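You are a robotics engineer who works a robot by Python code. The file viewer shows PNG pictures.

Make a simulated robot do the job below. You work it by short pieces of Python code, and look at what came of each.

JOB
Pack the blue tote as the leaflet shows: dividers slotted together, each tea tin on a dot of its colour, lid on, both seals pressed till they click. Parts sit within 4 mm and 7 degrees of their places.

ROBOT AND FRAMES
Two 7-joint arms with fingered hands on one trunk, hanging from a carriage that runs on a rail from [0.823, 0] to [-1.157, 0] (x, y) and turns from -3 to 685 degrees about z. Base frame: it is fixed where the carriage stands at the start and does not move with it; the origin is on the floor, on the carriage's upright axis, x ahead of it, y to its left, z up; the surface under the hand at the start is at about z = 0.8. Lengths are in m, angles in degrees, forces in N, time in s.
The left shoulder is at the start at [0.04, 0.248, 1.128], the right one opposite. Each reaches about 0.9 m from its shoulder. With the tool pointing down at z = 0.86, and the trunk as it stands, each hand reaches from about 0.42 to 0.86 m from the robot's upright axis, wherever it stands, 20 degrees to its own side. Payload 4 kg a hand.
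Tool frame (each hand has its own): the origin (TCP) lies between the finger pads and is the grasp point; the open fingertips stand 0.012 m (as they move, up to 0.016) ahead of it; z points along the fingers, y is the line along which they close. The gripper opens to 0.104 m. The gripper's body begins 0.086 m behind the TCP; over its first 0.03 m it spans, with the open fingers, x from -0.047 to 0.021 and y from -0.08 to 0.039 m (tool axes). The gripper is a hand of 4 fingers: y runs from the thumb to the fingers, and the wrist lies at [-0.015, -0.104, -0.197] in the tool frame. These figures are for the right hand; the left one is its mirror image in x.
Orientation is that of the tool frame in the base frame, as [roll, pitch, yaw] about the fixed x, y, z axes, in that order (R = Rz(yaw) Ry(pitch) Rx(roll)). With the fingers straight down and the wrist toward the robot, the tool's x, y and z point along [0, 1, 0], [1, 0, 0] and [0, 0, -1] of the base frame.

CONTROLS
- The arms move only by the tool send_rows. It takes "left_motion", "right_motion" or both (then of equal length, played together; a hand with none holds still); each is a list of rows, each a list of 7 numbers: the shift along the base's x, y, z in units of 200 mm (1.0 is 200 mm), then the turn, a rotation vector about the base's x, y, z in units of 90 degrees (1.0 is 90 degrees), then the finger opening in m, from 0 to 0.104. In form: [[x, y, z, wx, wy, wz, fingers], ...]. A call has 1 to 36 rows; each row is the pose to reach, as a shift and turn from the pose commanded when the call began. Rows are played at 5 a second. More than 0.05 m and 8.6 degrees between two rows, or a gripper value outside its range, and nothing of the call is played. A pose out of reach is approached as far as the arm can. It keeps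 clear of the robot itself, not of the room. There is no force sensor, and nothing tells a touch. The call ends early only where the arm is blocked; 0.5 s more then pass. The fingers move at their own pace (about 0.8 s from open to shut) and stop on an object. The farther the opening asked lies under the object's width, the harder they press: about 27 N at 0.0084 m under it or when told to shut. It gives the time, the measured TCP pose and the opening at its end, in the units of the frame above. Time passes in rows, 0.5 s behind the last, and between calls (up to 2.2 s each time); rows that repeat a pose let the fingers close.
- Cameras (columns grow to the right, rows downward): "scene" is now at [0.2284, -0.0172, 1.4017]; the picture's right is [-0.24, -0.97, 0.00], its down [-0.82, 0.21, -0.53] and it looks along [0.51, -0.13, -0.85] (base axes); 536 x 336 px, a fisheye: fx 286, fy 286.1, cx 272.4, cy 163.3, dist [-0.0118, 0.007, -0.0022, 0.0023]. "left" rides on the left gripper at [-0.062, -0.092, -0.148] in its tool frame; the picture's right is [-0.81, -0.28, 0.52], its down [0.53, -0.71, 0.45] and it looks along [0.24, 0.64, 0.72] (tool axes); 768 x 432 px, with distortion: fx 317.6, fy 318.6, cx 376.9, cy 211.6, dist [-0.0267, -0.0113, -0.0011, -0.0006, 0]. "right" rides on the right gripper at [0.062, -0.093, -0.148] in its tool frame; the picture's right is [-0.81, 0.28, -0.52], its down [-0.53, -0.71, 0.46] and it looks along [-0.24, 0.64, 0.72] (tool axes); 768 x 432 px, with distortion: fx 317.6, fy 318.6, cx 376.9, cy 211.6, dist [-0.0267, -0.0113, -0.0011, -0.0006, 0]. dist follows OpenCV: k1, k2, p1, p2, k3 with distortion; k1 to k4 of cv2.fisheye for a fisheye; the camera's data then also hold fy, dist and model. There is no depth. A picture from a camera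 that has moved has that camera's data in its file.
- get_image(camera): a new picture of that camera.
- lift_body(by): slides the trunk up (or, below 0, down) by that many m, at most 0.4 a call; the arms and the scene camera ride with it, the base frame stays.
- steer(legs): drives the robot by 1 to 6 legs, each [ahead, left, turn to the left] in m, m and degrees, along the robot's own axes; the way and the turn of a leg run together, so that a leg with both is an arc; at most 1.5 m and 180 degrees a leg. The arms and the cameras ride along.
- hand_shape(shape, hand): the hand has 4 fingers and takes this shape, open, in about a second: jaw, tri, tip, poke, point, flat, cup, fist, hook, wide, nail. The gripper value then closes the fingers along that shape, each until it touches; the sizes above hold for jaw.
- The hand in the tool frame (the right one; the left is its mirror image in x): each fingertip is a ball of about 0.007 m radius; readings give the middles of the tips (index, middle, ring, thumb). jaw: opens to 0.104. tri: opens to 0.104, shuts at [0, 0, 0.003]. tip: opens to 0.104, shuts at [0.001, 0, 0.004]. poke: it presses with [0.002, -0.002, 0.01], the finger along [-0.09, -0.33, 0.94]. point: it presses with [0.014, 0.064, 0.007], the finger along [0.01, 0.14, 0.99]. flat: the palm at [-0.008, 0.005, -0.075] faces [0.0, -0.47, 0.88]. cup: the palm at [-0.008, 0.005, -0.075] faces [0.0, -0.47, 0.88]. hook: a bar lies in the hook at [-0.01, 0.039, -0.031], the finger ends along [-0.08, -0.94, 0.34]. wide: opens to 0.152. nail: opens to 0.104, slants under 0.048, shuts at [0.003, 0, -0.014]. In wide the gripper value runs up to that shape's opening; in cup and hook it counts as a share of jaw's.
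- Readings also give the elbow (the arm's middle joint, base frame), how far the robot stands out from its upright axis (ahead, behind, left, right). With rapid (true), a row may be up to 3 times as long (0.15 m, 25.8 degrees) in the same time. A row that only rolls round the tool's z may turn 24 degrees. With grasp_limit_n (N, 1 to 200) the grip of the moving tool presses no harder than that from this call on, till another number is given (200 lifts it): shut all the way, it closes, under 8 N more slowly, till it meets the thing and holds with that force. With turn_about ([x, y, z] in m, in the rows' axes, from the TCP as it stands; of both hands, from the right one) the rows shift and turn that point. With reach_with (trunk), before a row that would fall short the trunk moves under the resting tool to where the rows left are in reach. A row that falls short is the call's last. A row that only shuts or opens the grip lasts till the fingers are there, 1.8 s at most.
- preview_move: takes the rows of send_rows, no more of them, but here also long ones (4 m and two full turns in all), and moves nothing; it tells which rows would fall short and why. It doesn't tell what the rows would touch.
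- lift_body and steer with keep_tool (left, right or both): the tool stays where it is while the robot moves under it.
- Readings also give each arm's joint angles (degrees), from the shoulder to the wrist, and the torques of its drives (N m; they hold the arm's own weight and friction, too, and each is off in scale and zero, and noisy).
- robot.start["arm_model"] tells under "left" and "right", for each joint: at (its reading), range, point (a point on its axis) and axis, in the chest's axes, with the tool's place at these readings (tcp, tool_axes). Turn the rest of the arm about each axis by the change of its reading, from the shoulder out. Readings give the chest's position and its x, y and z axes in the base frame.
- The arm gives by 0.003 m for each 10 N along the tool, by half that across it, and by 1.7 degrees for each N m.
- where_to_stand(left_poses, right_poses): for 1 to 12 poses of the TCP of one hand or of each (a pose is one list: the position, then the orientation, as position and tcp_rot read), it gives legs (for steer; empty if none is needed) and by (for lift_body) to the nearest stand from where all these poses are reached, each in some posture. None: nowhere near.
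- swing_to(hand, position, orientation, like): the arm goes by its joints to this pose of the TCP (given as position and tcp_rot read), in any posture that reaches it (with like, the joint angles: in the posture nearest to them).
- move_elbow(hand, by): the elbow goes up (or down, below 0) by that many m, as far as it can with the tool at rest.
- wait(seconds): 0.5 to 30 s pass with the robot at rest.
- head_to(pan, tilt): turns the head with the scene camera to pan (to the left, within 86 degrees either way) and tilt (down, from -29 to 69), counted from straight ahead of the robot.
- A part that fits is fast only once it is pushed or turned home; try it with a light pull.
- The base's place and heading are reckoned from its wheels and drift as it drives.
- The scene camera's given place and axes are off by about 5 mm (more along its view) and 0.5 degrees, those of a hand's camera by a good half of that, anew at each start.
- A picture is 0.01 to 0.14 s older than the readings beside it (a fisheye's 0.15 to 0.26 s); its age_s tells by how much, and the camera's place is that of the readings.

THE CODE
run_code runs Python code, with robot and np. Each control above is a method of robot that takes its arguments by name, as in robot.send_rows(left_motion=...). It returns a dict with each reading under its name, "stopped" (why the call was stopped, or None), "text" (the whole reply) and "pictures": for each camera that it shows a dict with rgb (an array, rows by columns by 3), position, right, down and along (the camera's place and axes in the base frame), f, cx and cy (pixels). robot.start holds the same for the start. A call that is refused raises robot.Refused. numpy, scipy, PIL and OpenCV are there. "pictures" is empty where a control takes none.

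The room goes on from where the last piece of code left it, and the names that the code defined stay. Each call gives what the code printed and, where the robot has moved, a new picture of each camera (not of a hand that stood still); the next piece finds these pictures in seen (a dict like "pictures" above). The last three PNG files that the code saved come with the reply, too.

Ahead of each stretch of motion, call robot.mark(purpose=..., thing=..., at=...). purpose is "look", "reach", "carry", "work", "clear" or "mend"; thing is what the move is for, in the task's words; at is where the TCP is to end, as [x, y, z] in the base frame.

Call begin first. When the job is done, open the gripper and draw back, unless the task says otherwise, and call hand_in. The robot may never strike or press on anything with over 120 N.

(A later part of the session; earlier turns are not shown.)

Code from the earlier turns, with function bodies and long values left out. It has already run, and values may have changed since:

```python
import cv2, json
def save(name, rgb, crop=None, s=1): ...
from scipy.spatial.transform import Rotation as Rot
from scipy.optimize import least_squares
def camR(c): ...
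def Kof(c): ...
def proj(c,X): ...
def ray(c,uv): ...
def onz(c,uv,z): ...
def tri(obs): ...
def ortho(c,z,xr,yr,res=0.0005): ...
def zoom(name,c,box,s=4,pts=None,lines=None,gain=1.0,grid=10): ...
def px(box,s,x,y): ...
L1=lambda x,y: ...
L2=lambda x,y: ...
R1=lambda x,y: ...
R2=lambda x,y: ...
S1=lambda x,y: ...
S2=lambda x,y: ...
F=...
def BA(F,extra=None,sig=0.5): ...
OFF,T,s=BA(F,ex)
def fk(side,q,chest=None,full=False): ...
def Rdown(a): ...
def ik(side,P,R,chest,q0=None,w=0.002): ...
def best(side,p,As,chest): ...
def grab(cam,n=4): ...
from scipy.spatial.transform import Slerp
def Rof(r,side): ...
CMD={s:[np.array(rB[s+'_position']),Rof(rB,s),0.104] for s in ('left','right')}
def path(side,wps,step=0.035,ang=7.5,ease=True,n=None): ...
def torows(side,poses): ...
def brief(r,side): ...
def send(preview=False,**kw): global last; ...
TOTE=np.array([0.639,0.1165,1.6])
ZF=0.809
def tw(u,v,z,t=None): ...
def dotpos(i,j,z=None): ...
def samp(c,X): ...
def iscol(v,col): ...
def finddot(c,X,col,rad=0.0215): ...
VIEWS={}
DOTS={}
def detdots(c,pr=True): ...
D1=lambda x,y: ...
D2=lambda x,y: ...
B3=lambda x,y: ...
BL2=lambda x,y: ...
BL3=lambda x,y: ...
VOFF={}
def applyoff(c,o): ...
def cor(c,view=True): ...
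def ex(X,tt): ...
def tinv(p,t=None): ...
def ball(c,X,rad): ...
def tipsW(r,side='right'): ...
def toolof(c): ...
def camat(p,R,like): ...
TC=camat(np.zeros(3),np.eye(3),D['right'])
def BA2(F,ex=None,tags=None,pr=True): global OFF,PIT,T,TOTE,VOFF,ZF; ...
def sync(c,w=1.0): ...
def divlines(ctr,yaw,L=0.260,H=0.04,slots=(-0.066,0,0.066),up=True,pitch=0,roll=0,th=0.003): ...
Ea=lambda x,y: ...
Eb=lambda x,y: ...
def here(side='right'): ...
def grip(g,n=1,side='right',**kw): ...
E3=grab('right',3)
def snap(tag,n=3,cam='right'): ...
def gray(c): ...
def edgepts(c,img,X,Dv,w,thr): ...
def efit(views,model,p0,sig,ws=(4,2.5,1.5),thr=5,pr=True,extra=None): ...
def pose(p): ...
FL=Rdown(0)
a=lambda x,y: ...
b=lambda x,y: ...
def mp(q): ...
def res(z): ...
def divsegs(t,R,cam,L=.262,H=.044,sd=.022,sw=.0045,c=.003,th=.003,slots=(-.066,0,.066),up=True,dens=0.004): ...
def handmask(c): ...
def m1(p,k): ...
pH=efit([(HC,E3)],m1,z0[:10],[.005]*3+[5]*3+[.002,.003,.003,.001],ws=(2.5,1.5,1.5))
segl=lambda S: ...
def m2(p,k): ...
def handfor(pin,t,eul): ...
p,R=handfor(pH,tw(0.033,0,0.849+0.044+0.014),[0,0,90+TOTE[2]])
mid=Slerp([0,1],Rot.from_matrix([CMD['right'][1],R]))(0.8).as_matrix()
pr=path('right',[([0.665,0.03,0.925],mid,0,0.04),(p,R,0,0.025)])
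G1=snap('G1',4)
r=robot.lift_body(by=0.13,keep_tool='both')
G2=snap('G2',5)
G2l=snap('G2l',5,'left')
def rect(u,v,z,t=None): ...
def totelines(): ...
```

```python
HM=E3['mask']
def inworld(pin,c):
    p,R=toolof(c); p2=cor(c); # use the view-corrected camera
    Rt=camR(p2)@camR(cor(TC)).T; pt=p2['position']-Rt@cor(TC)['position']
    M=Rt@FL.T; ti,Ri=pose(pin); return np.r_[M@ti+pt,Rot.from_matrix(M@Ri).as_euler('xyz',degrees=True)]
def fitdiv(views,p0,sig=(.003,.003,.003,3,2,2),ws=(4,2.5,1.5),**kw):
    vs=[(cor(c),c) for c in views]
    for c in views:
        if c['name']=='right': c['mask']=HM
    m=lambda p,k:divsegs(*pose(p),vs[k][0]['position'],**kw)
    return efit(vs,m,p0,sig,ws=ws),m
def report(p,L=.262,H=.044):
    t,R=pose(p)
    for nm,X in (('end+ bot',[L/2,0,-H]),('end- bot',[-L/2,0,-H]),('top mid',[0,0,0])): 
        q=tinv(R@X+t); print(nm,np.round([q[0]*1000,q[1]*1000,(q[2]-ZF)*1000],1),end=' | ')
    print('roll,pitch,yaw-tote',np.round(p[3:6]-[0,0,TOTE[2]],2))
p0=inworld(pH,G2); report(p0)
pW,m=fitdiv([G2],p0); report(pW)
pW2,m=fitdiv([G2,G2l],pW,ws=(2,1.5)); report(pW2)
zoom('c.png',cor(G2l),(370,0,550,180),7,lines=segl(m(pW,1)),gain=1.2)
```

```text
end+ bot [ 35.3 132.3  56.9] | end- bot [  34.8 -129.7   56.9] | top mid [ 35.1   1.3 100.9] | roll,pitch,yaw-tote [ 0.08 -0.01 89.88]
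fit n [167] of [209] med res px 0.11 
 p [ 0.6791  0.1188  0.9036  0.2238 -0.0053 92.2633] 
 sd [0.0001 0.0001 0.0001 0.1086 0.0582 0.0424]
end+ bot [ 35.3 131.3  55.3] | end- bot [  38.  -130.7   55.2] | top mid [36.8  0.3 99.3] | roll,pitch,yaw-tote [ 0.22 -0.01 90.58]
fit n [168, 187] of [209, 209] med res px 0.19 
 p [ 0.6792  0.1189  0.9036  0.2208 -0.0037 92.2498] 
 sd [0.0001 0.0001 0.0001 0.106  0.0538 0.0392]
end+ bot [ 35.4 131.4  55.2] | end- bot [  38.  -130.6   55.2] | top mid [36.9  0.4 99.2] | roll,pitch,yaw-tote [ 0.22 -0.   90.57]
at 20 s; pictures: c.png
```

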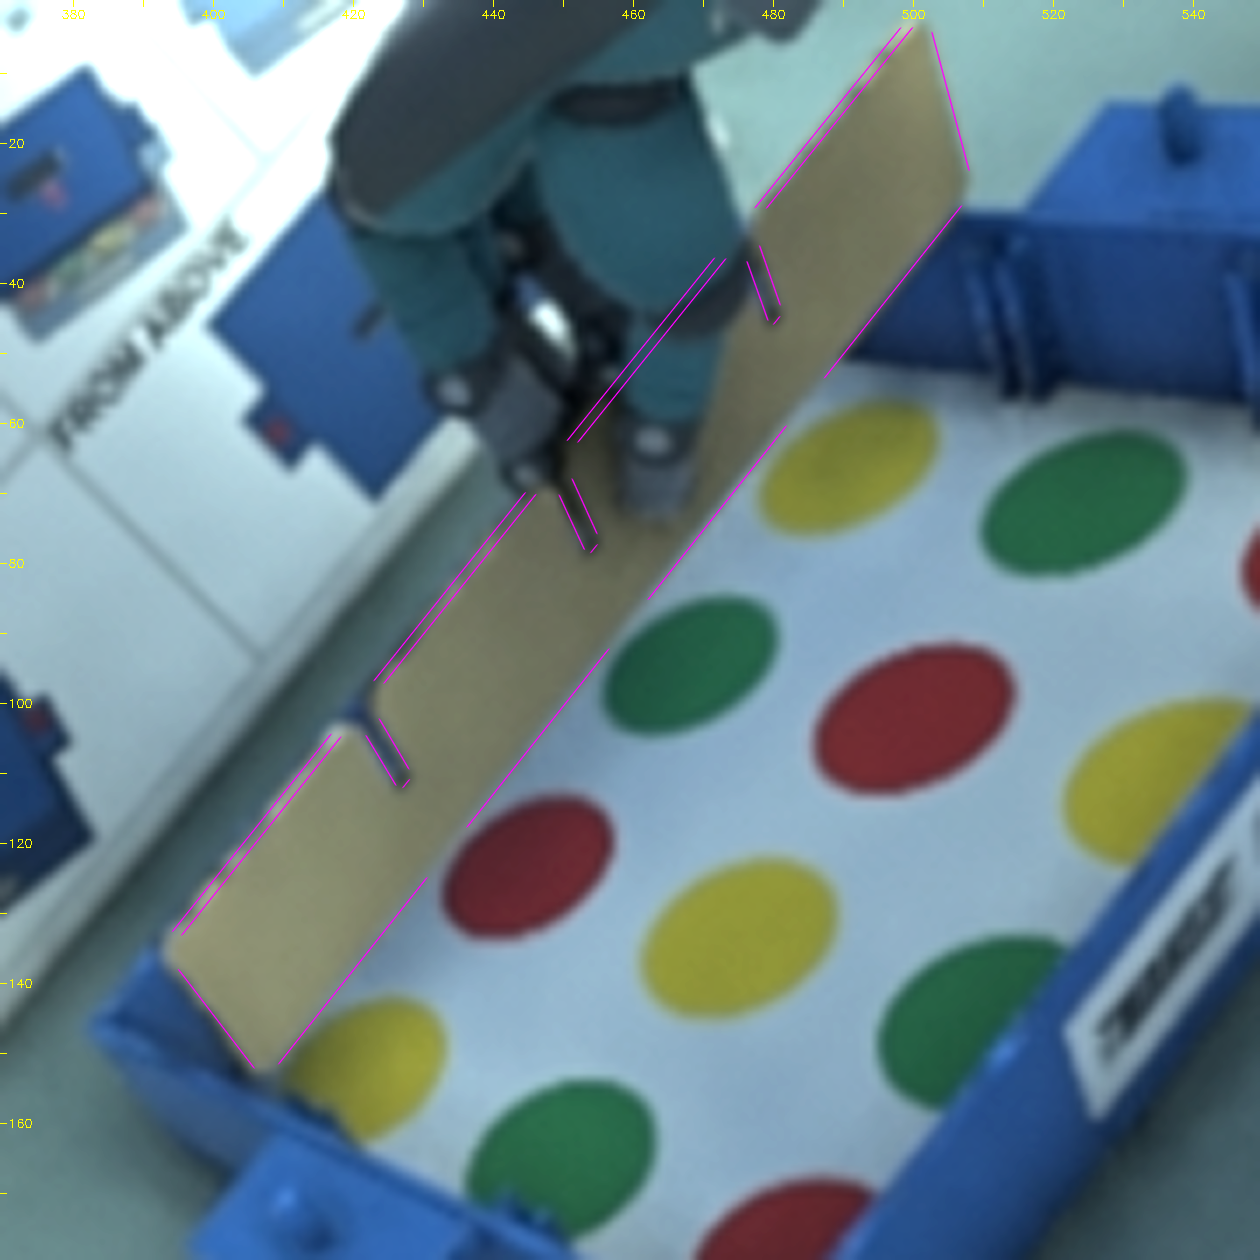

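```python
def corrected(pW,t,eul):
    """new commanded hand pose that takes the held part from measured pW to t,eul"""
    t0,R0=pose(pW); M=Rot.from_euler('xyz',eul,degrees=True).as_matrix()@R0.T
    return np.asarray(t)+M@(CMD['right'][0]-t0), M@CMD['right'][1]
def pnpview(c):
    """refit this one view's small pose error on the tote dots"""
    VOFF[c['tag']]=np.zeros(6); detdots(c,False); ks=[k for k in DOTS if k[0]==c['tag']]
    X=np.array([dotpos(i,j) for _,i,j in ks]); U=np.array([DOTS[k][0] for k in ks]); w=np.array([0.15 if DOTS[k][1]>50 else .3 for k in ks])
    sg=np.r_[[.0008]*3,[np.radians(.1)]*3]
    s=least_squares(lambda v:np.r_[((proj(applyoff(c,OFF[c['name']]+v*sg),X)-U)/w[:,None]).ravel(),v],np.zeros(6))
    VOFF[c['tag']]=s.x*sg; print(c['tag'],len(ks),'dots; view off',np.round(s.x[:3]*sg[:3]*1000,1),np.round(np.degrees(s.x[3:]*sg[3:]),2),'rms',np.round(np.std(s.fun[:-6]),2))
def moved(pW,old,new):
    M=new[1]@old[1].T; t,R=pose(pW); return np.r_[new[0]+M@(t-old[0]),Rot.from_matrix(M@R).as_euler('xyz',degrees=True)]
old=here(); p,R=corrected(pW2,tw(0.033,0,ZF+.044+.0485),[0,0,90+TOTE[2]])
robot.mark(purpose='carry',thing='long divider',at=list(p))
r=send(right=path('right',[(p,R,0)],n=2))
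G3=snap('G3',4); sync(G3,0); pnpview(G3)
pW,m=fitdiv([G3],moved(pW2,old,here())); report(pW)
```

```text
t=20.9 n=2 right p=[0.6771 0.0994 0.8802] dp(mm)=[ 3.2 -0.8 -3. ] drot=[ 0.06 -0.2  -0.11] gap=0.0002 q=[44.9, 18.6, -67.3, 95.3, 9.1, -77.5, 64.5] elbow=[0.444, -0.2738, 1.0447]
cam-tool minus cmd mm [ 0.8 -0.2 -1.6] deg [-0.09 -0.07 -0.  ]
G3 3 dots; view off [-0.2 -0.5  0.9] [ 0.06 -0.   -0.01] rms 0.17
fit n [169] of [209] med res px 0.11 
 p [ 0.675   0.1179  0.8966 -0.1823  0.0496 91.8109] 
 sd [0.0001 0.0001 0.0001 0.1048 0.0566 0.0414]
end+ bot [ 32.5 130.5  48.1] | end- bot [  33.1 -131.5   48.4] | top mid [32.7 -0.5 92.3] | roll,pitch,yaw-tote [-0.18  0.05 90.13]
at 21 s; pictures: scene, right
```

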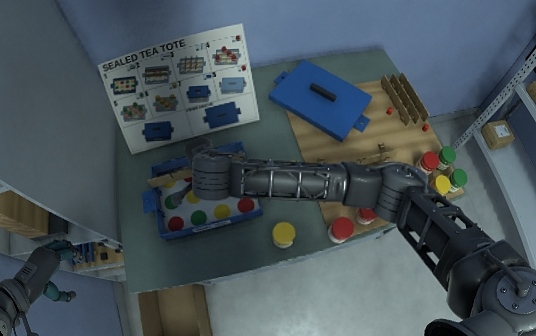

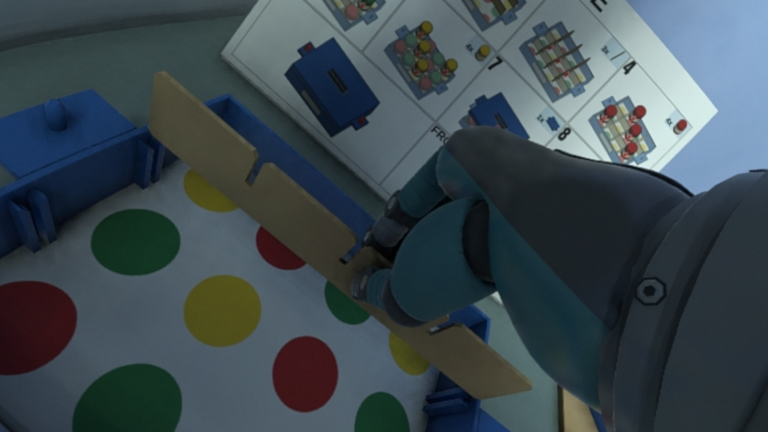

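```python
old=here(); p,R=corrected(pW,tw(0.033,0,ZF+.044+.0005),[0,0,90+TOTE[2]])
robot.mark(purpose='carry',thing='long divider',at=list(p))
r=send(right=path('right',[(p+[0,0,0.036],R,0,0.005),(p,R,0,0.010)]))
G4=snap('G4',4); sync(G4,0); pnpview(G4)
pW4,m=fitdiv([G4],moved(pW,old,here())); report(pW4); print(r['right_fingertips'])
G4l=snap('G4l',3,'left'); detdots(G4l)
zoom('c.png',cor(G4l),(370,0,630,220),5,gain=1.2)
```

```text
t=22.8 n=7 right p=[0.6775 0.1009 0.8355] dp(mm)=[3.4 0.2 0.1] drot=[ 0.01 -0.39  0.02] gap=0.0002 q=[41.9, 17.5, -68.8, 90.1, 5.5, -72.0, 66.1] elbow=[0.4309, -0.2683, 1.0271]
cam-tool minus cmd mm [ 1.8  0.2 -0.6] deg [-0.15 -0.37  0.03]
G4 3 dots; view off [-0.4  0.1  0.1] [ 0.02 -0.04 -0.05] rms 0.23
fit n [156] of [209] med res px 0.18 
 p [ 0.6759  0.1185  0.8492  0.2449  0.6508 91.23  ] 
 sd [0.0001 0.0001 0.0002 0.1282 0.0825 0.067 ]
end+ bot [ 34.5 130.6  -0.7] | end- bot [  32.4 -131.3    2.3] | top mid [33.6  0.2 44.8] | roll,pitch,yaw-tote [ 0.24  0.65 89.55]
[[0.0058, 0.006, 0.0045], [-0.0096, 0.0032, 0.004], [-0.0266, 0.0006, 0.0003], [0.0008, -0.0057, 0.0011]]
G4l 10:[0.4 0.1] r22.0 n43 11:[0.3 0.1] r21.6 n60 12:[0.4 0.1] r22.0 n60 13:[ 0.6 -0. ] r21.9 n57
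at 23 s; pictures: scene, right, c.png
```

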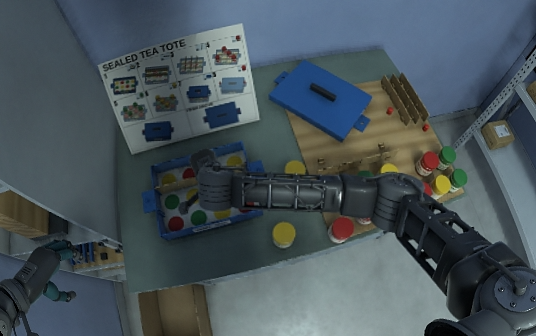

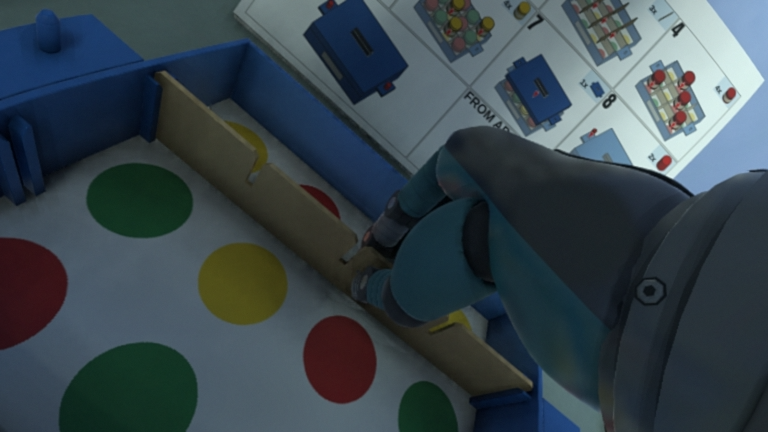

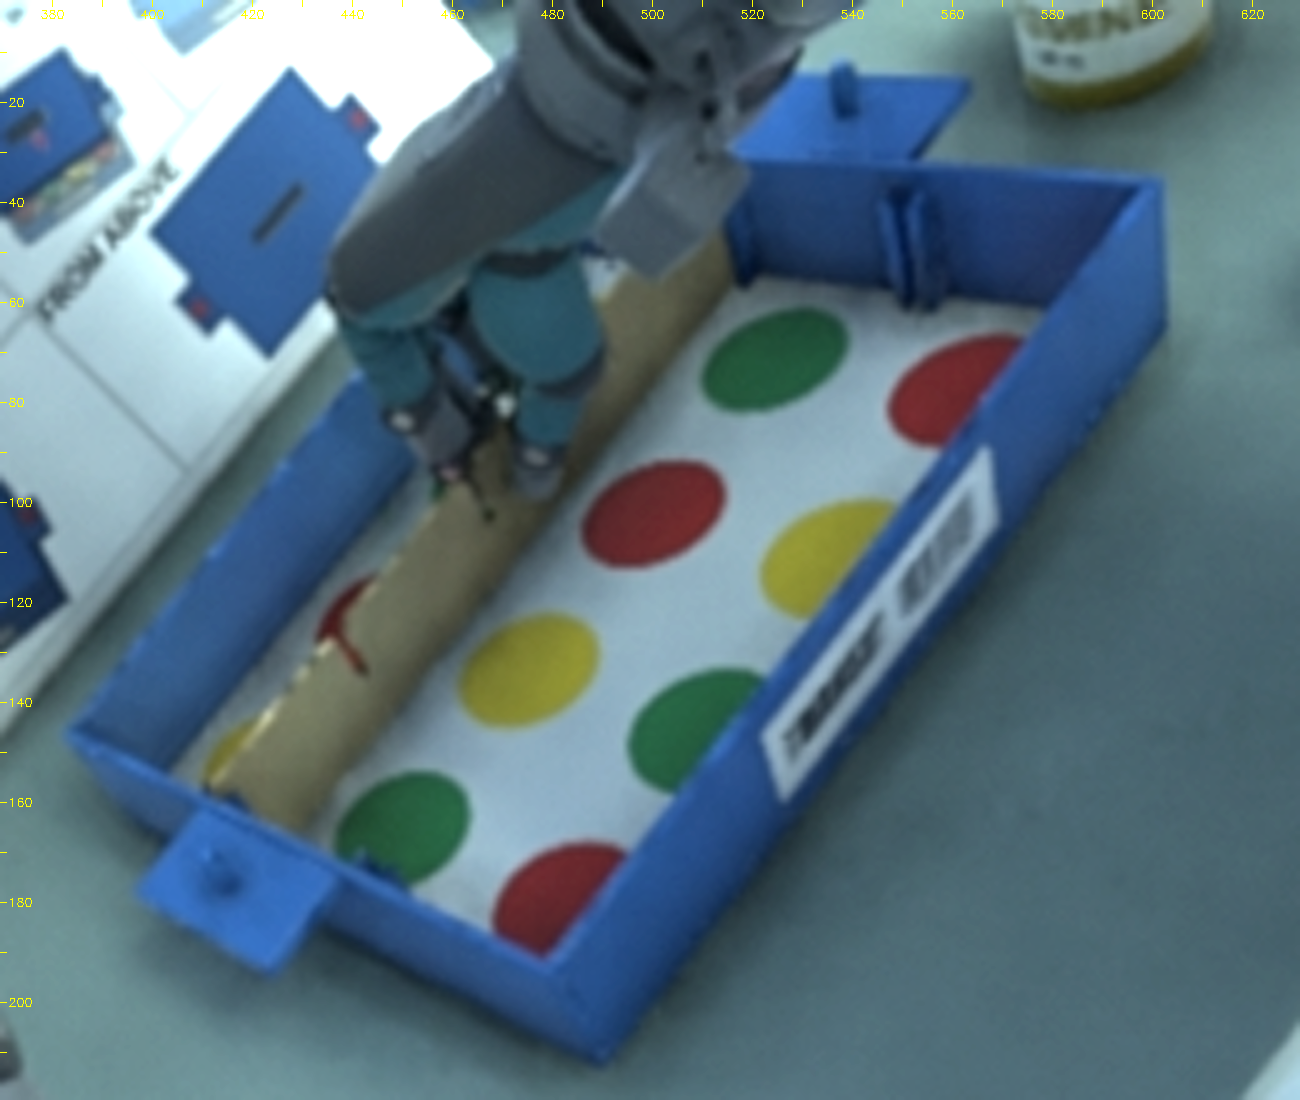

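```python
p,R=here()
robot.mark(purpose='clear',thing='long divider',at=list(p+[0,0,0.08]))
r=send(right=[(p,R,0.024)]+path('right',[(p+[0,0,0.03],R,0.024,0.02),(p+[0,-0.01,0.085],R,0.024)])[0:0]+[(p+[0,0,0.012],R,0.024),(p+[0,0,0.04],R,0.024)])
G5=snap('G5',3); pnpview(G5)
pW5,m=fitdiv([G5],np.r_[tw(.033,0,ZF+.044),0,0,90+TOTE[2]]); report(pW5)
pin2=pH.copy(); pin2[:6]=[0.002,0.018,0.016,3,0,80]
pg,Rg=handfor(pin2,[0.6060,-0.3168,0.852],[0,0,90]); print(pg)
robot.mark(purpose='reach',thing='second long divider',at=list(pg))
p,R=here()
r=send(right=path('right',[(p+[-0.005,-0.02,0.045],R,0.024),(pg+[0.005,0.03,0.085],Rg,0.024,0.042),(pg+[0,0,0.05],Rg,0.024)]))
H1=snap('H1',4); sync(H1,0)
```

```text
t=24.7 n=3 right p=[0.6755 0.1004 0.8741] dp(mm)=[ 1.4 -0.3 -1.3] drot=[0.03 0.03 0.12] gap=0.0254 q=[44.4, 18.4, -67.4, 94.4, 9.0, -76.7, 64.7] elbow=[0.4408, -0.2731, 1.0408]
G5 4 dots; view off [-0.8  0.2  1.2] [ 0.01 -0.01 -0.  ] rms 0.27
fit n [155] of [209] med res px 0.14 
 p [ 0.6764  0.1194  0.846   0.5475  0.9689 90.9864] 
 sd [0.0001 0.0002 0.0002 0.1196 0.1188 0.0731]
end+ bot [ 35.3 131.2  -4.6] | end- bot [  32.1 -130.7   -0.2] | top mid [34.1  1.  41.6] | roll,pitch,yaw-tote [ 0.55  0.97 89.3 ]
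[ 0.608  -0.3349  0.8361]
t=27.9 n=14 right p=[ 0.6099 -0.3357  0.8836] dp(mm)=[ 1.9 -0.8 -2.5] drot=[-0.05 -0.16 -0.09] gap=0.0254 q=[20.0, 95.4, -55.3, 123.8, 28.0, -32.0, 68.4] elbow=[0.2735, -0.5573, 1.2673]
cam-tool minus cmd mm [ 3.3  0.3 -1.4] deg [ 0.   -0.13 -0.09]
at 28 s; pictures: scene, right
```

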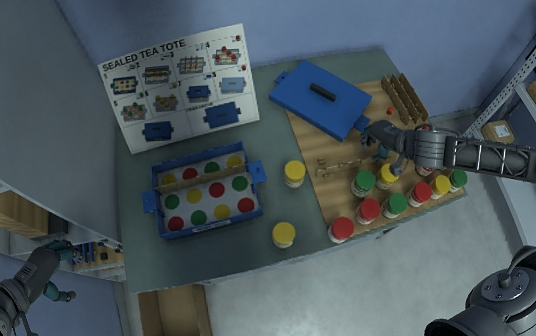

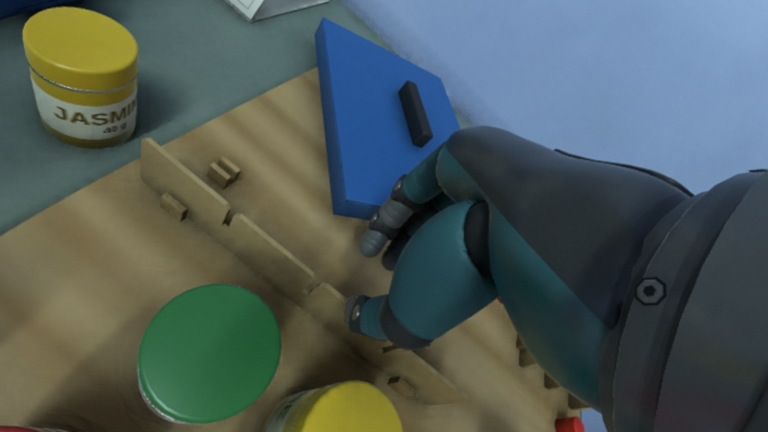

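```python
CMD['right'][0]+=np.array([0.0018,0.0002,-0.0013])
def camtool(c):
    p2=cor(c); Rt=camR(p2)@camR(cor(TC)).T; return p2['position']-Rt@cor(TC)['position'],Rt
def maskopen(g):
    m=np.zeros((432,768),np.uint8)
    cv2.fillPoly(m,[np.array([[768,165],[700,185],[600,150],[480,120],[440,135],[385,190],[356,238],[362,262],[385,275],[385,290],[342,290],[340,325],[380,345],[400,355],[430,350],[492,305],[530,375],[600,420],[600,432],[768,432]])],1); return m>0
HM0=HM; HM=maskopen(0.024)
pN,m=fitdiv([H1],[.6065,-.3168,.8515,0,0,90],sig=(.003,.003,.001,2,.1,.5),ws=(4,2.5,1.5)); HM=HM0
zoom('a.png',cor(H1),(120,120,500,432),4,lines=segl(m(pN,0)),gain=1.5)
print(camtool(H1)[0],CMD['right'][0])
```

```text
fit n [137] of [209] med res px 0.11 
 p [ 0.6078 -0.3166  0.8514 -0.1793  0.029  89.965 ] 
 sd [0.0001 0.0001 0.0002 0.1491 0.0759 0.0419]
[ 0.6113 -0.3345  0.8847] [ 0.6098 -0.3347  0.8848]
at 28 s; pictures: a.png
```

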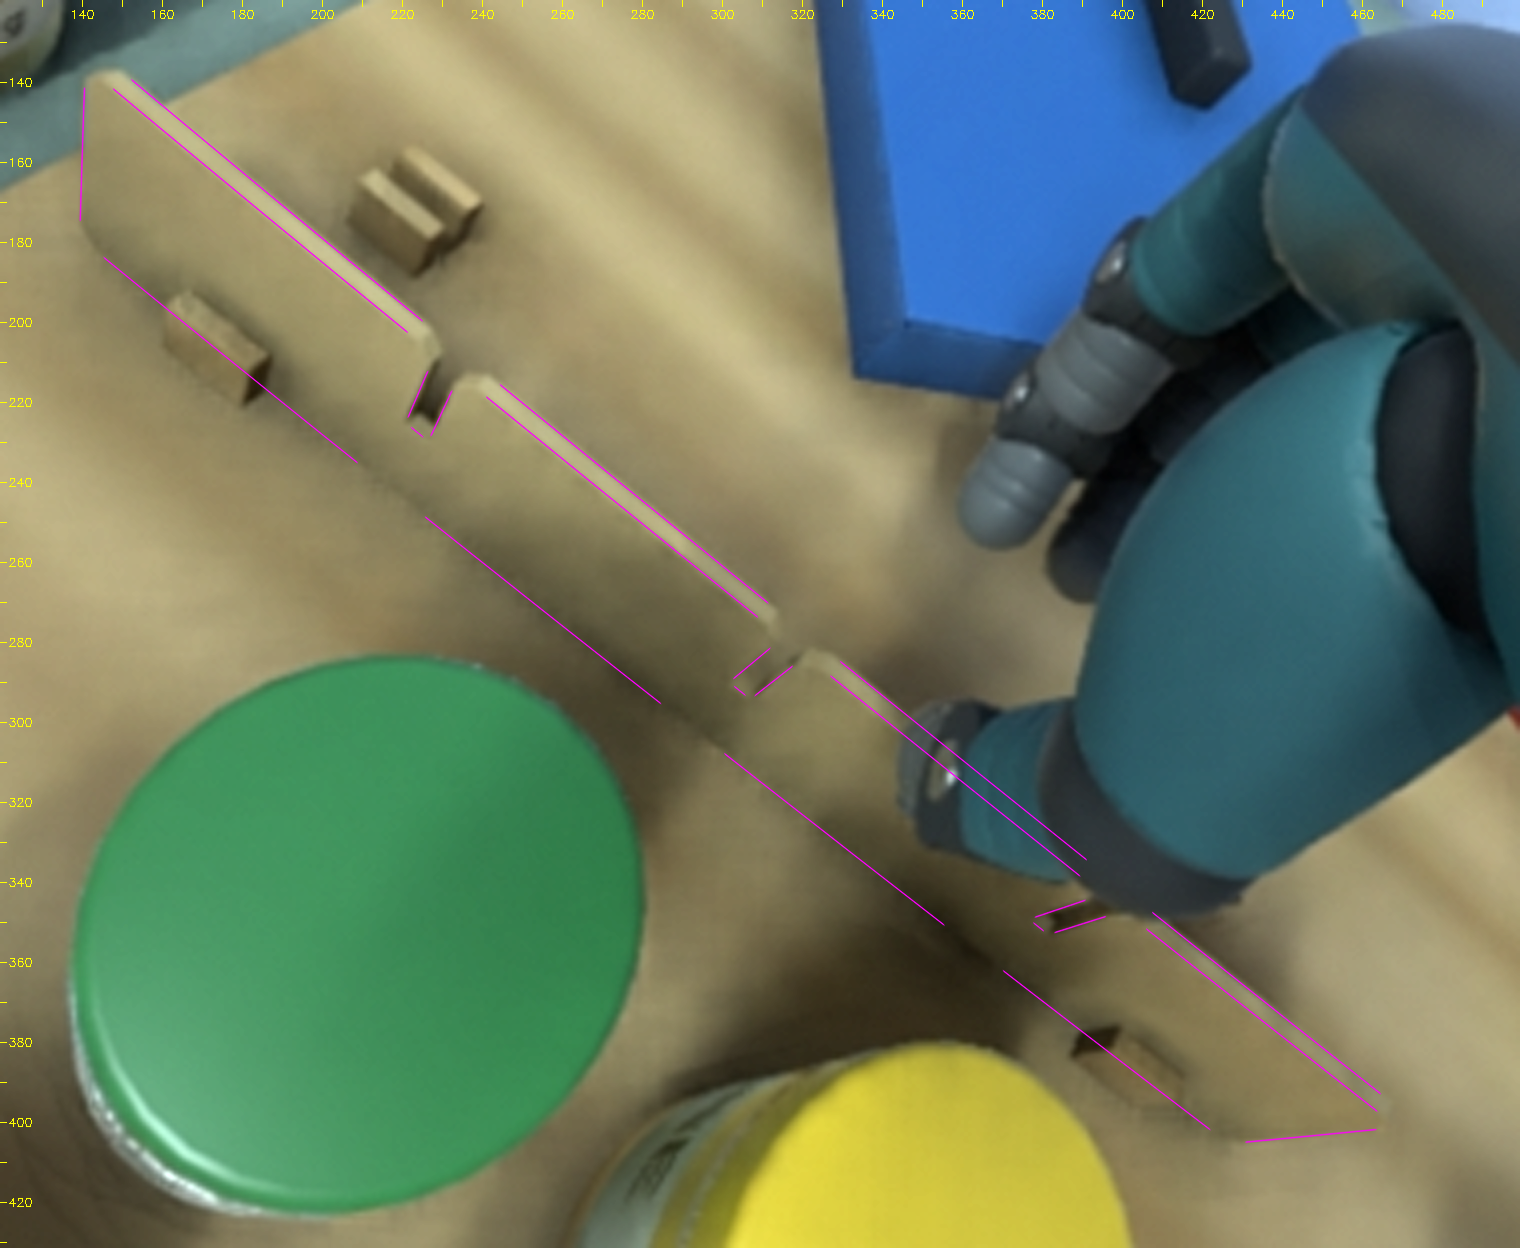

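```python
pg,Rg=handfor(pin2,pN[:3],[0,0,90]); pg=pg-camtool(H1)[0]+CMD['right'][0]
robot.mark(purpose='reach',thing='second long divider',at=list(pg))
pr=path('right',[(pg+[0,0,0.025],Rg,0.024,0.025),(pg,Rg,0.024,0.02)]); r=send(right=pr+[pr[-1],(pg,Rg,0.0)]); print(r['right_fingertips'])
pin=pH.copy(); pin[:6]=[0.004,0.018,0.016,6,0.9,79.5]
p,R=handfor(pin,tw(-0.033,0,ZF+0.047+0.044+0.013),[0,0,90+TOTE[2]])
robot.mark(purpose='carry',thing='second long divider',at=list(p))
r=send(right=path('right',[(pg+[0,0,0.022],Rg,0,0.012),(pg+[0,0.003,0.07],Rg,0),(pg+[0,0.04,0.092],Rg,0),([p[0],0.045,0.925],R,0,0.04),(p,R,0,0.025)])); print(r['right_fingertips'])
H2=snap('H2',4); sync(H2,0); pnpview(H2)
p0=inworld(pin,H2); report(p0); pW,m=fitdiv([H2],p0,ws=(8,4,2.5,1.5)); report(pW)
zoom('a.png',cor(H2),(100,50,570,420),3.3,lines=segl(m(pW,0)),gain=1.8)
```

```text
t=30.5 n=6 right p=[ 0.6085 -0.3346  0.8351] dp(mm)=[ 0.2  0.3 -0.5] drot=[-0.15 -0.17 -0.19] gap=0.001 q=[17.7, 89.3, -58.0, 118.8, 18.9, -31.2, 72.9] elbow=[0.2801, -0.5541, 1.233]
[[0.0061, 0.0064, 0.0037], [-0.0108, 0.0034, 0.0025], [-0.0269, 0.0023, 0.0009], [0.0006, -0.0069, 0.0019]]
t=34.4 n=17 right p=[0.6109 0.0994 0.8922] dp(mm)=[-0.   1.1  0.1] drot=[-0.18 -0.08  0.18] gap=0.0004 q=[41.0, 20.1, -68.7, 106.8, 5.7, -85.9, 67.7] elbow=[0.4269, -0.2811, 1.0278]
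[[0.0069, 0.0073, 0.0037], [-0.009, 0.0025, 0.003], [-0.0268, -0.0012, -0.0007], [0.0024, -0.0061, 0.0017]]
cam-tool minus cmd mm [0.7 0.6 0.1] deg [-0.23 -0.08  0.16]
H2 4 dots; view off [-0.8  0.5 -0.3] [-0.04 -0.05  0.03] rms 0.21
end+ bot [-33.6 131.9  59. ] | end- bot [ -33.  -130.1   59.9] | top mid [-33.3   1.1 103.4] | roll,pitch,yaw-tote [-0.01  0.19 90.14]
fit n [64] of [209] med res px 0.41 
 p [ 0.6085  0.1185  0.9123  2.346  -2.1572 90.0497] 
 sd [0.0003 0.0001 0.0003 0.3909 0.2582 0.2309]
end+ bot [-31.8 134.6  68.9] | end- bot [ -39.3 -127.1   59.1] | top mid [-33.8   2.1 107.9] | roll,pitch,yaw-tote [ 2.35 -2.16 88.37]
at 34 s; pictures: scene, right, a.png
```

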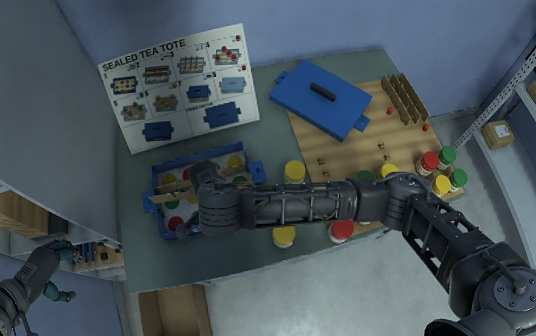

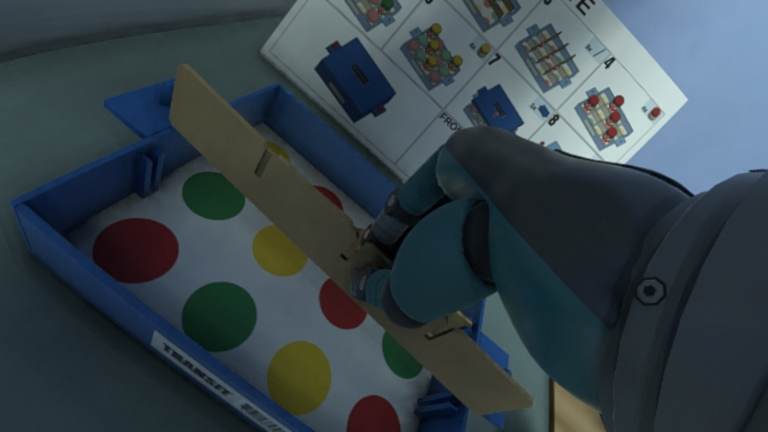

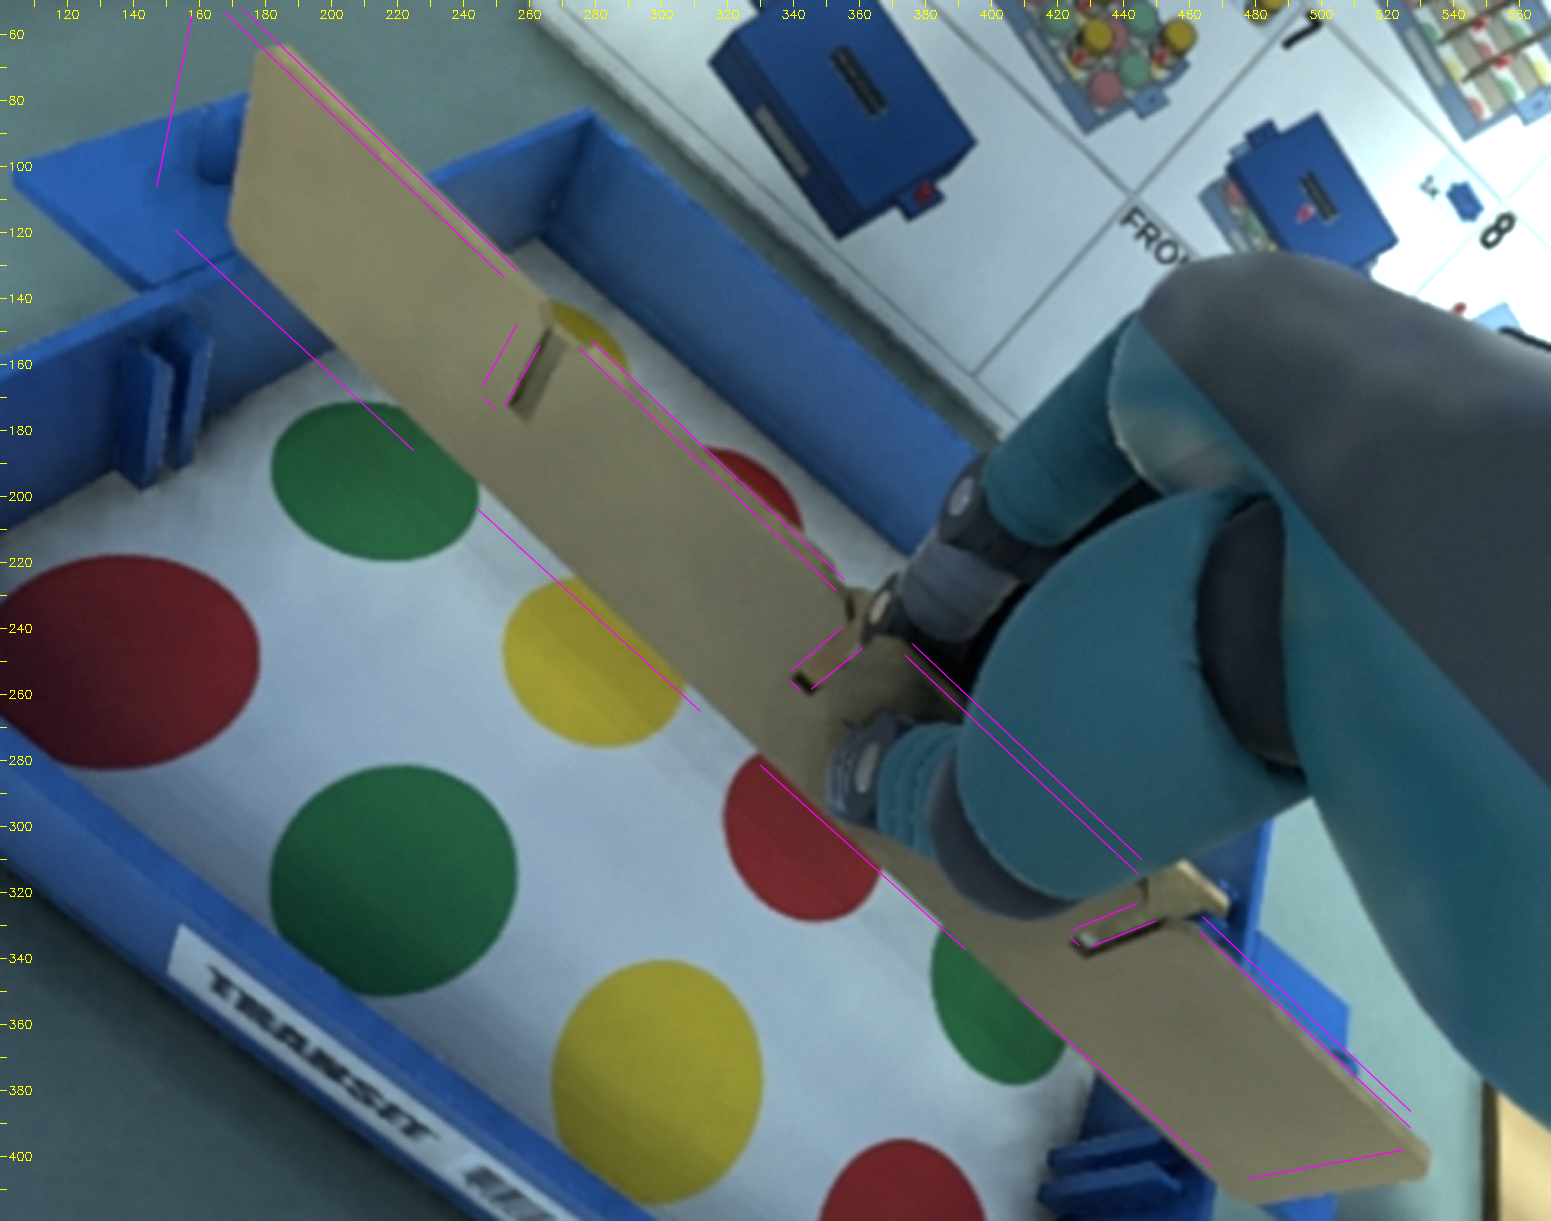

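```python
def pnp(c,X,U,p0):
    def res(z):
        t,R=pose(z); return (proj(c,X@R.T+t)-U).ravel()
    s=least_squares(res,p0,x_scale=[.001]*3+[1]*3); print('pnp rms',np.round(np.std(s.fun),2)); return s.x
a=lambda x,y:px((100,50),3.3,x,y)
U=np.array([a(256,55),a(228,222),a(508,403),a(527,421),a(790,679),a(808,697),a(1068,942),a(1086,958),a(1428,1175),a(1255,1203)])
X=np.delete(mp([.262,.044,.022,.0045,.003]),2,0)
p1=pnp(cor(H2),X,U,p0); pW,m=fitdiv([H2],p1,ws=(2.5,1.5)); report(pW)
H2l=snap('H2l',4,'left'); pnpview(H2l)
pW2,m=fitdiv([H2,H2l],pW,ws=(2,1.5)); report(pW2)
zoom('a.png',cor(H2),(100,50,570,420),3.3,lines=segl(m(pW2,0)),gain=1.8)
zoom('c.png',cor(H2l),(370,0,630,220),5,lines=segl(m(pW2,1)),gain=1.2)
```

```text
pnp rms 0.56
fit n [158] of [209] med res px 0.12 
 p [ 0.6113  0.1179  0.9085 -0.1358  0.5152 86.3552] 
 sd [0.0001 0.0001 0.0001 0.1123 0.0662 0.0525]
end+ bot [-18.8 131.4  58.9] | end- bot [ -43.1 -129.4   61.3] | top mid [-31.    1.4 104.1] | roll,pitch,yaw-tote [-0.14  0.52 84.67]
H2l 4 dots; view off [ 0.1  0.  -0.1] [0.   0.02 0.01] rms 0.24
fit n [159, 177] of [209, 209] med res px 0.17 
 p [ 0.6113  0.1179  0.9085 -0.1509  0.4825 86.3687] 
 sd [0.0001 0.0001 0.0001 0.1047 0.0571 0.0439]
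end+ bot [-18.8 131.4  59. ] | end- bot [ -43.  -129.4   61.2] | top mid [-31.    1.4 104.1] | roll,pitch,yaw-tote [-0.15  0.48 84.69]
at 34 s; pictures: a.png, c.png
```

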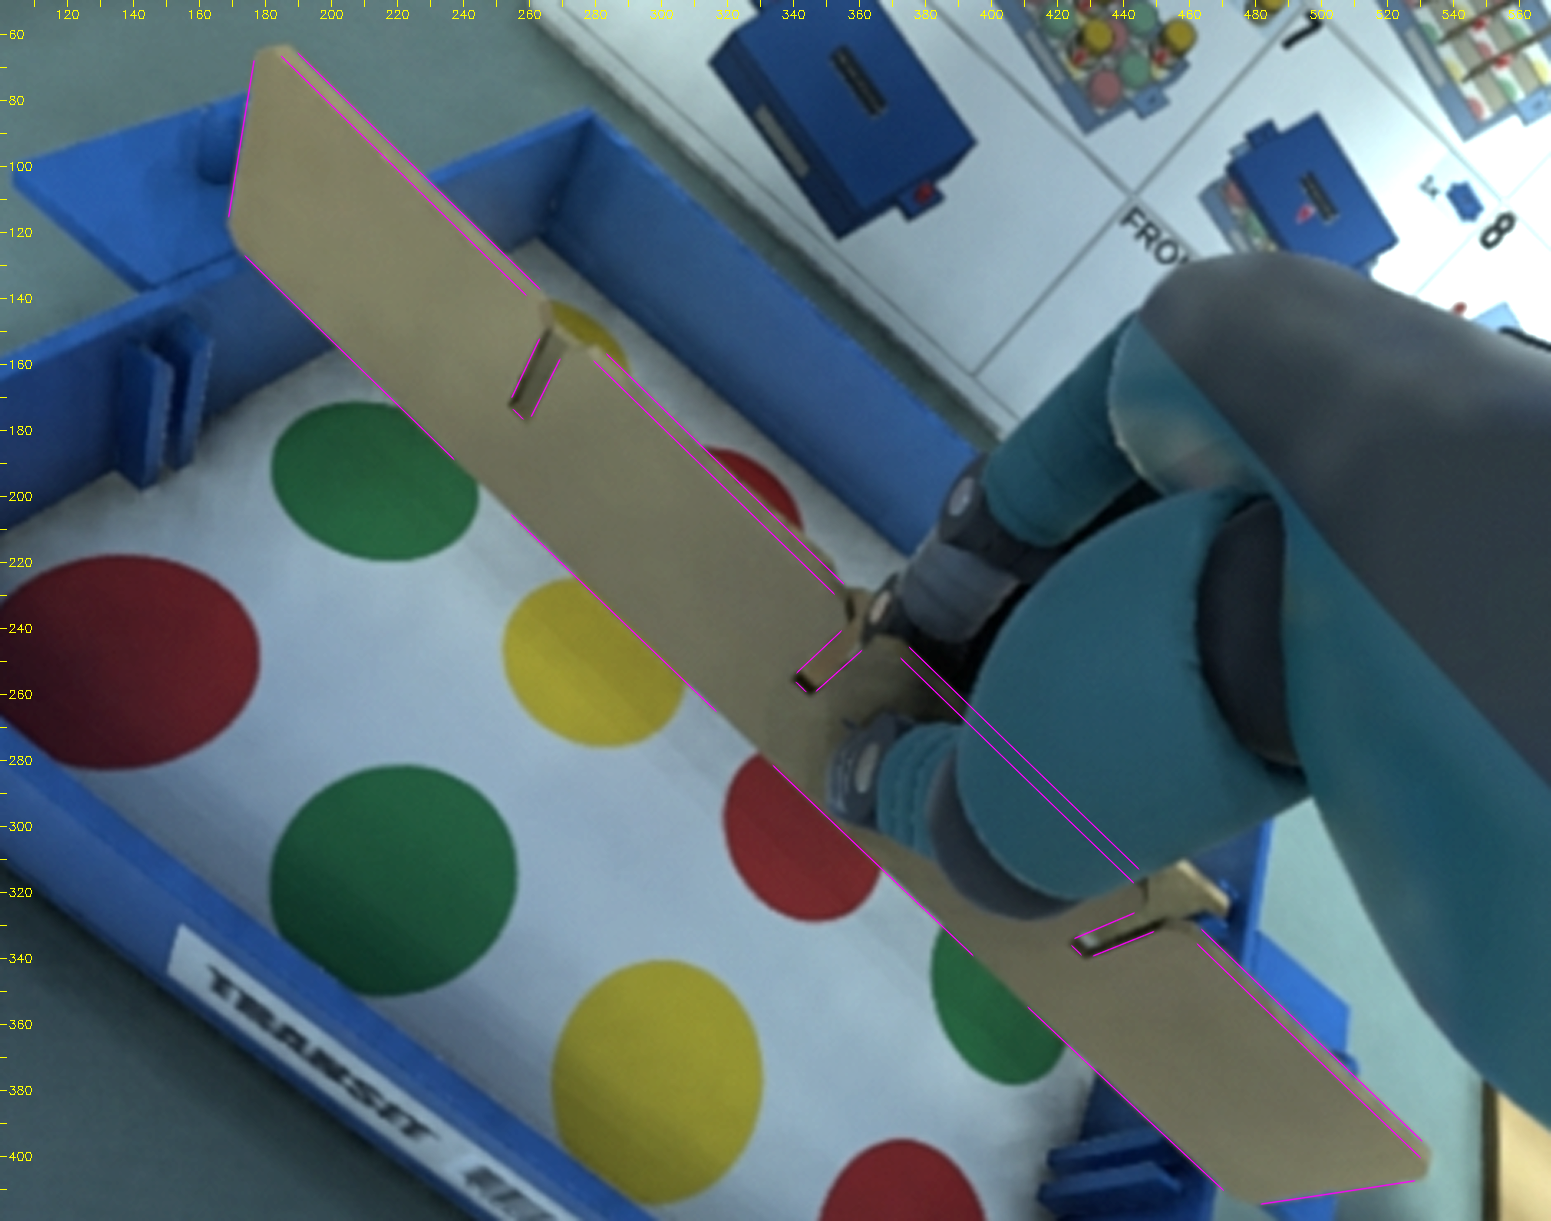

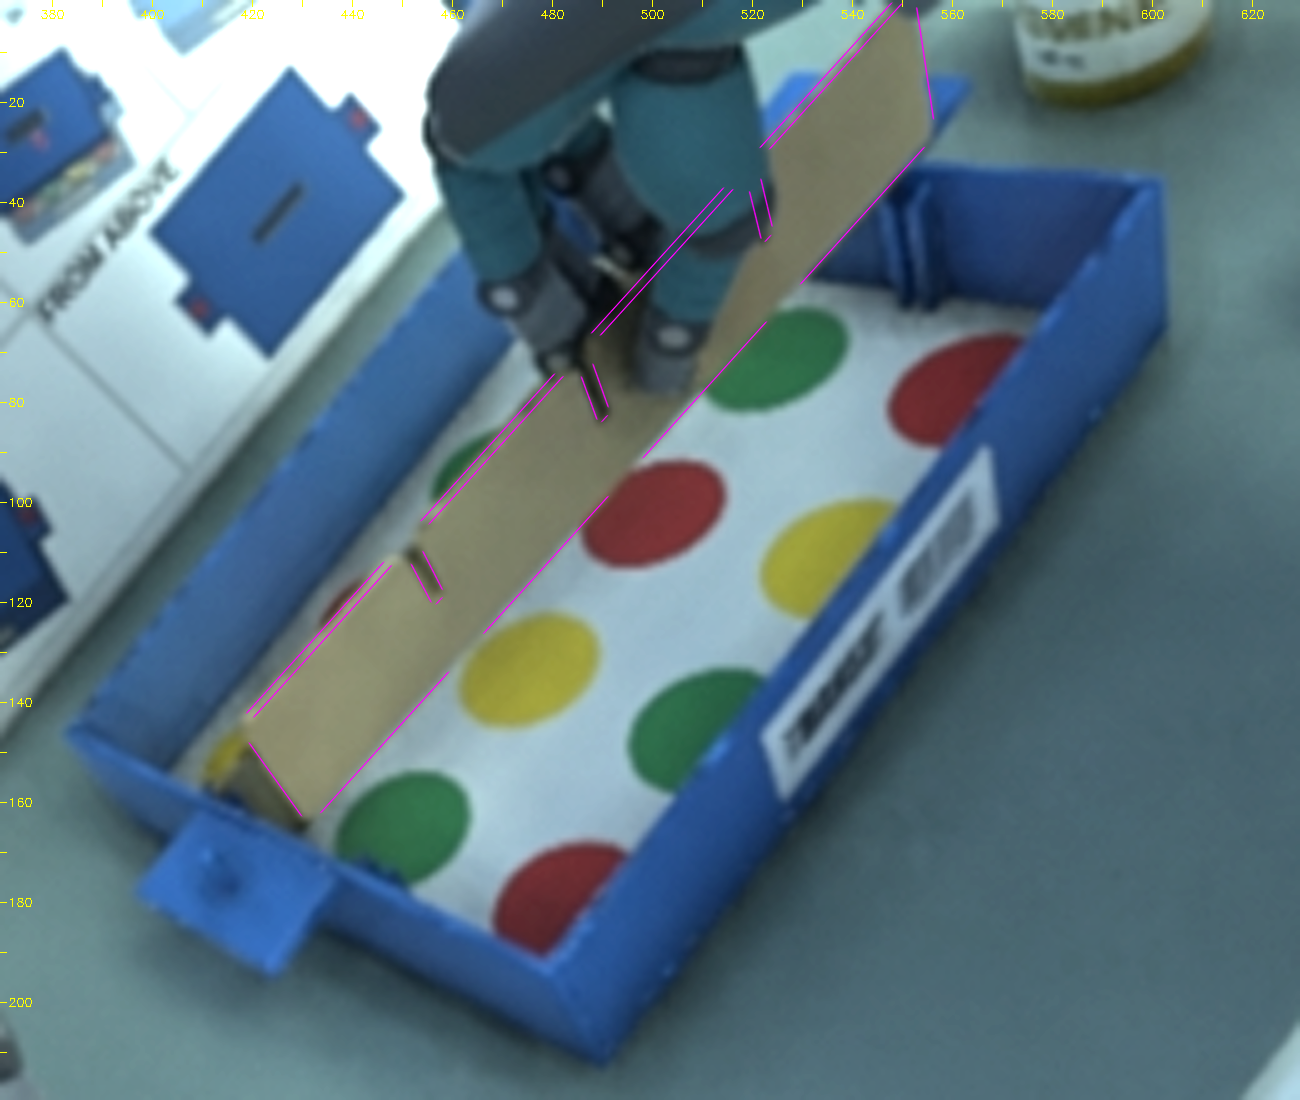

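```python
old=here(); p,R=corrected(pW2,tw(-0.033,0,ZF+.044+.0495),[0,0,90+TOTE[2]])
robot.mark(purpose='carry',thing='second long divider',at=list(p))
r=send(right=path('right',[(p,R,0)],n=3))
H3=snap('H3',4); sync(H3,0); pnpview(H3)
pW,m=fitdiv([H3],moved(pW2,old,here())); report(pW)
```

```text
t=35.3 n=3 right p=[0.6116 0.0967 0.8817] dp(mm)=[ 0.9 -0.3  0.3] drot=[-0.07 -0.08 -0.13] gap=0.0004 q=[40.5, 22.6, -69.1, 107.1, 7.5, -80.1, 64.4] elbow=[0.4269, -0.2979, 1.0278]
cam-tool minus cmd mm [-0.3 -0.4 -0.2] deg [-0.14  0.02 -0.06]
H3 2 dots; view off [-0.7 -0.7  0.2] [ 0.05 -0.04  0.01] rms 0.27
fit n [154] of [209] med res px 0.1 
 p [ 0.6095  0.1161  0.898   0.029  -0.1069 91.7457] 
 sd [0.0001 0.0001 0.0001 0.1115 0.0643 0.0492]
end+ bot [-33.  130.8  49.9] | end- bot [ -32.7 -131.2   49.4] | top mid [-32.8  -0.3  93.6] | roll,pitch,yaw-tote [ 0.03 -0.11 90.06]
at 35 s; pictures: scene, right
```

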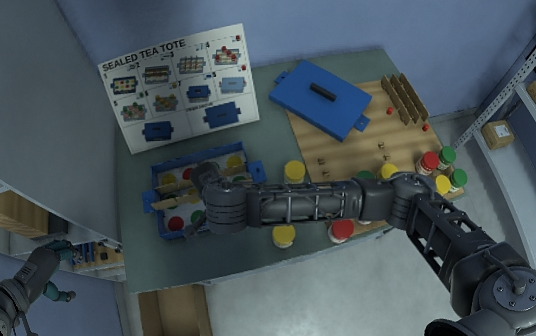

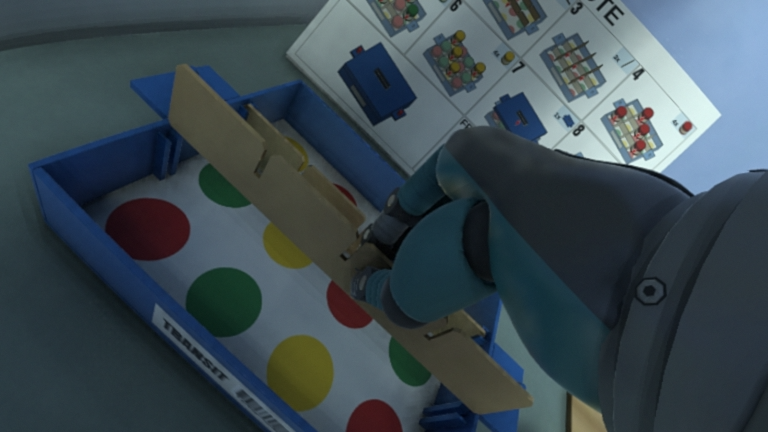

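```python
old=here(); p,R=corrected(pW,tw(-0.033,0,ZF+.044+.0003),[0,0,90+TOTE[2]])
robot.mark(purpose='carry',thing='second long divider',at=list(p))
r=send(right=path('right',[(p+[0,0,0.036],R,0,0.005),(p,R,0,0.010)]))
H4=snap('H4',4); sync(H4,0); pnpview(H4)
pW4,m=fitdiv([H4],moved(pW,old,here()),ws=(2.5,1.5)); report(pW4); print(r['right_fingertips'])
H4l=snap('H4l',3,'left'); detdots(H4l)
zoom('c.png',cor(H4l),(370,0,630,220),5,gain=1.2)
```

```text
t=37.6 n=8 right p=[0.6107 0.0984 0.8331] dp(mm)=[0.2 1.1 1. ] drot=[ 0.03 -0.04 -0.07] gap=0.0004 q=[38.1, 22.3, -71.7, 102.0, 4.0, -74.2, 66.8] elbow=[0.4142, -0.2972, 1.0164]
cam-tool minus cmd mm [ 0.1 -0.4  1.2] deg [ 0.01  0.03 -0.04]
H4 1 dots; view off [-1.1 -0.3 -0. ] [ 0.01 -0.05  0.02] rms 0.1
fit n [152] of [209] med res px 0.13 
 p [ 0.6097  0.1153  0.8499 -0.1075 -0.2368 91.7742] 
 sd [0.0001 0.0001 0.0001 0.1153 0.1084 0.0911]
end+ bot [-32.8 130.1   2. ] | end- bot [ -32.4 -131.9    1. ] | top mid [-32.7  -1.1  45.5] | roll,pitch,yaw-tote [-0.11 -0.24 90.09]
[[0.0056, 0.0065, 0.003], [-0.0118, 0.0029, 0.0035], [-0.0268, -0.0014, -0.0004], [0.0013, -0.0057, 0.0017]]
H4l
at 38 s; pictures: scene, right, c.png
```

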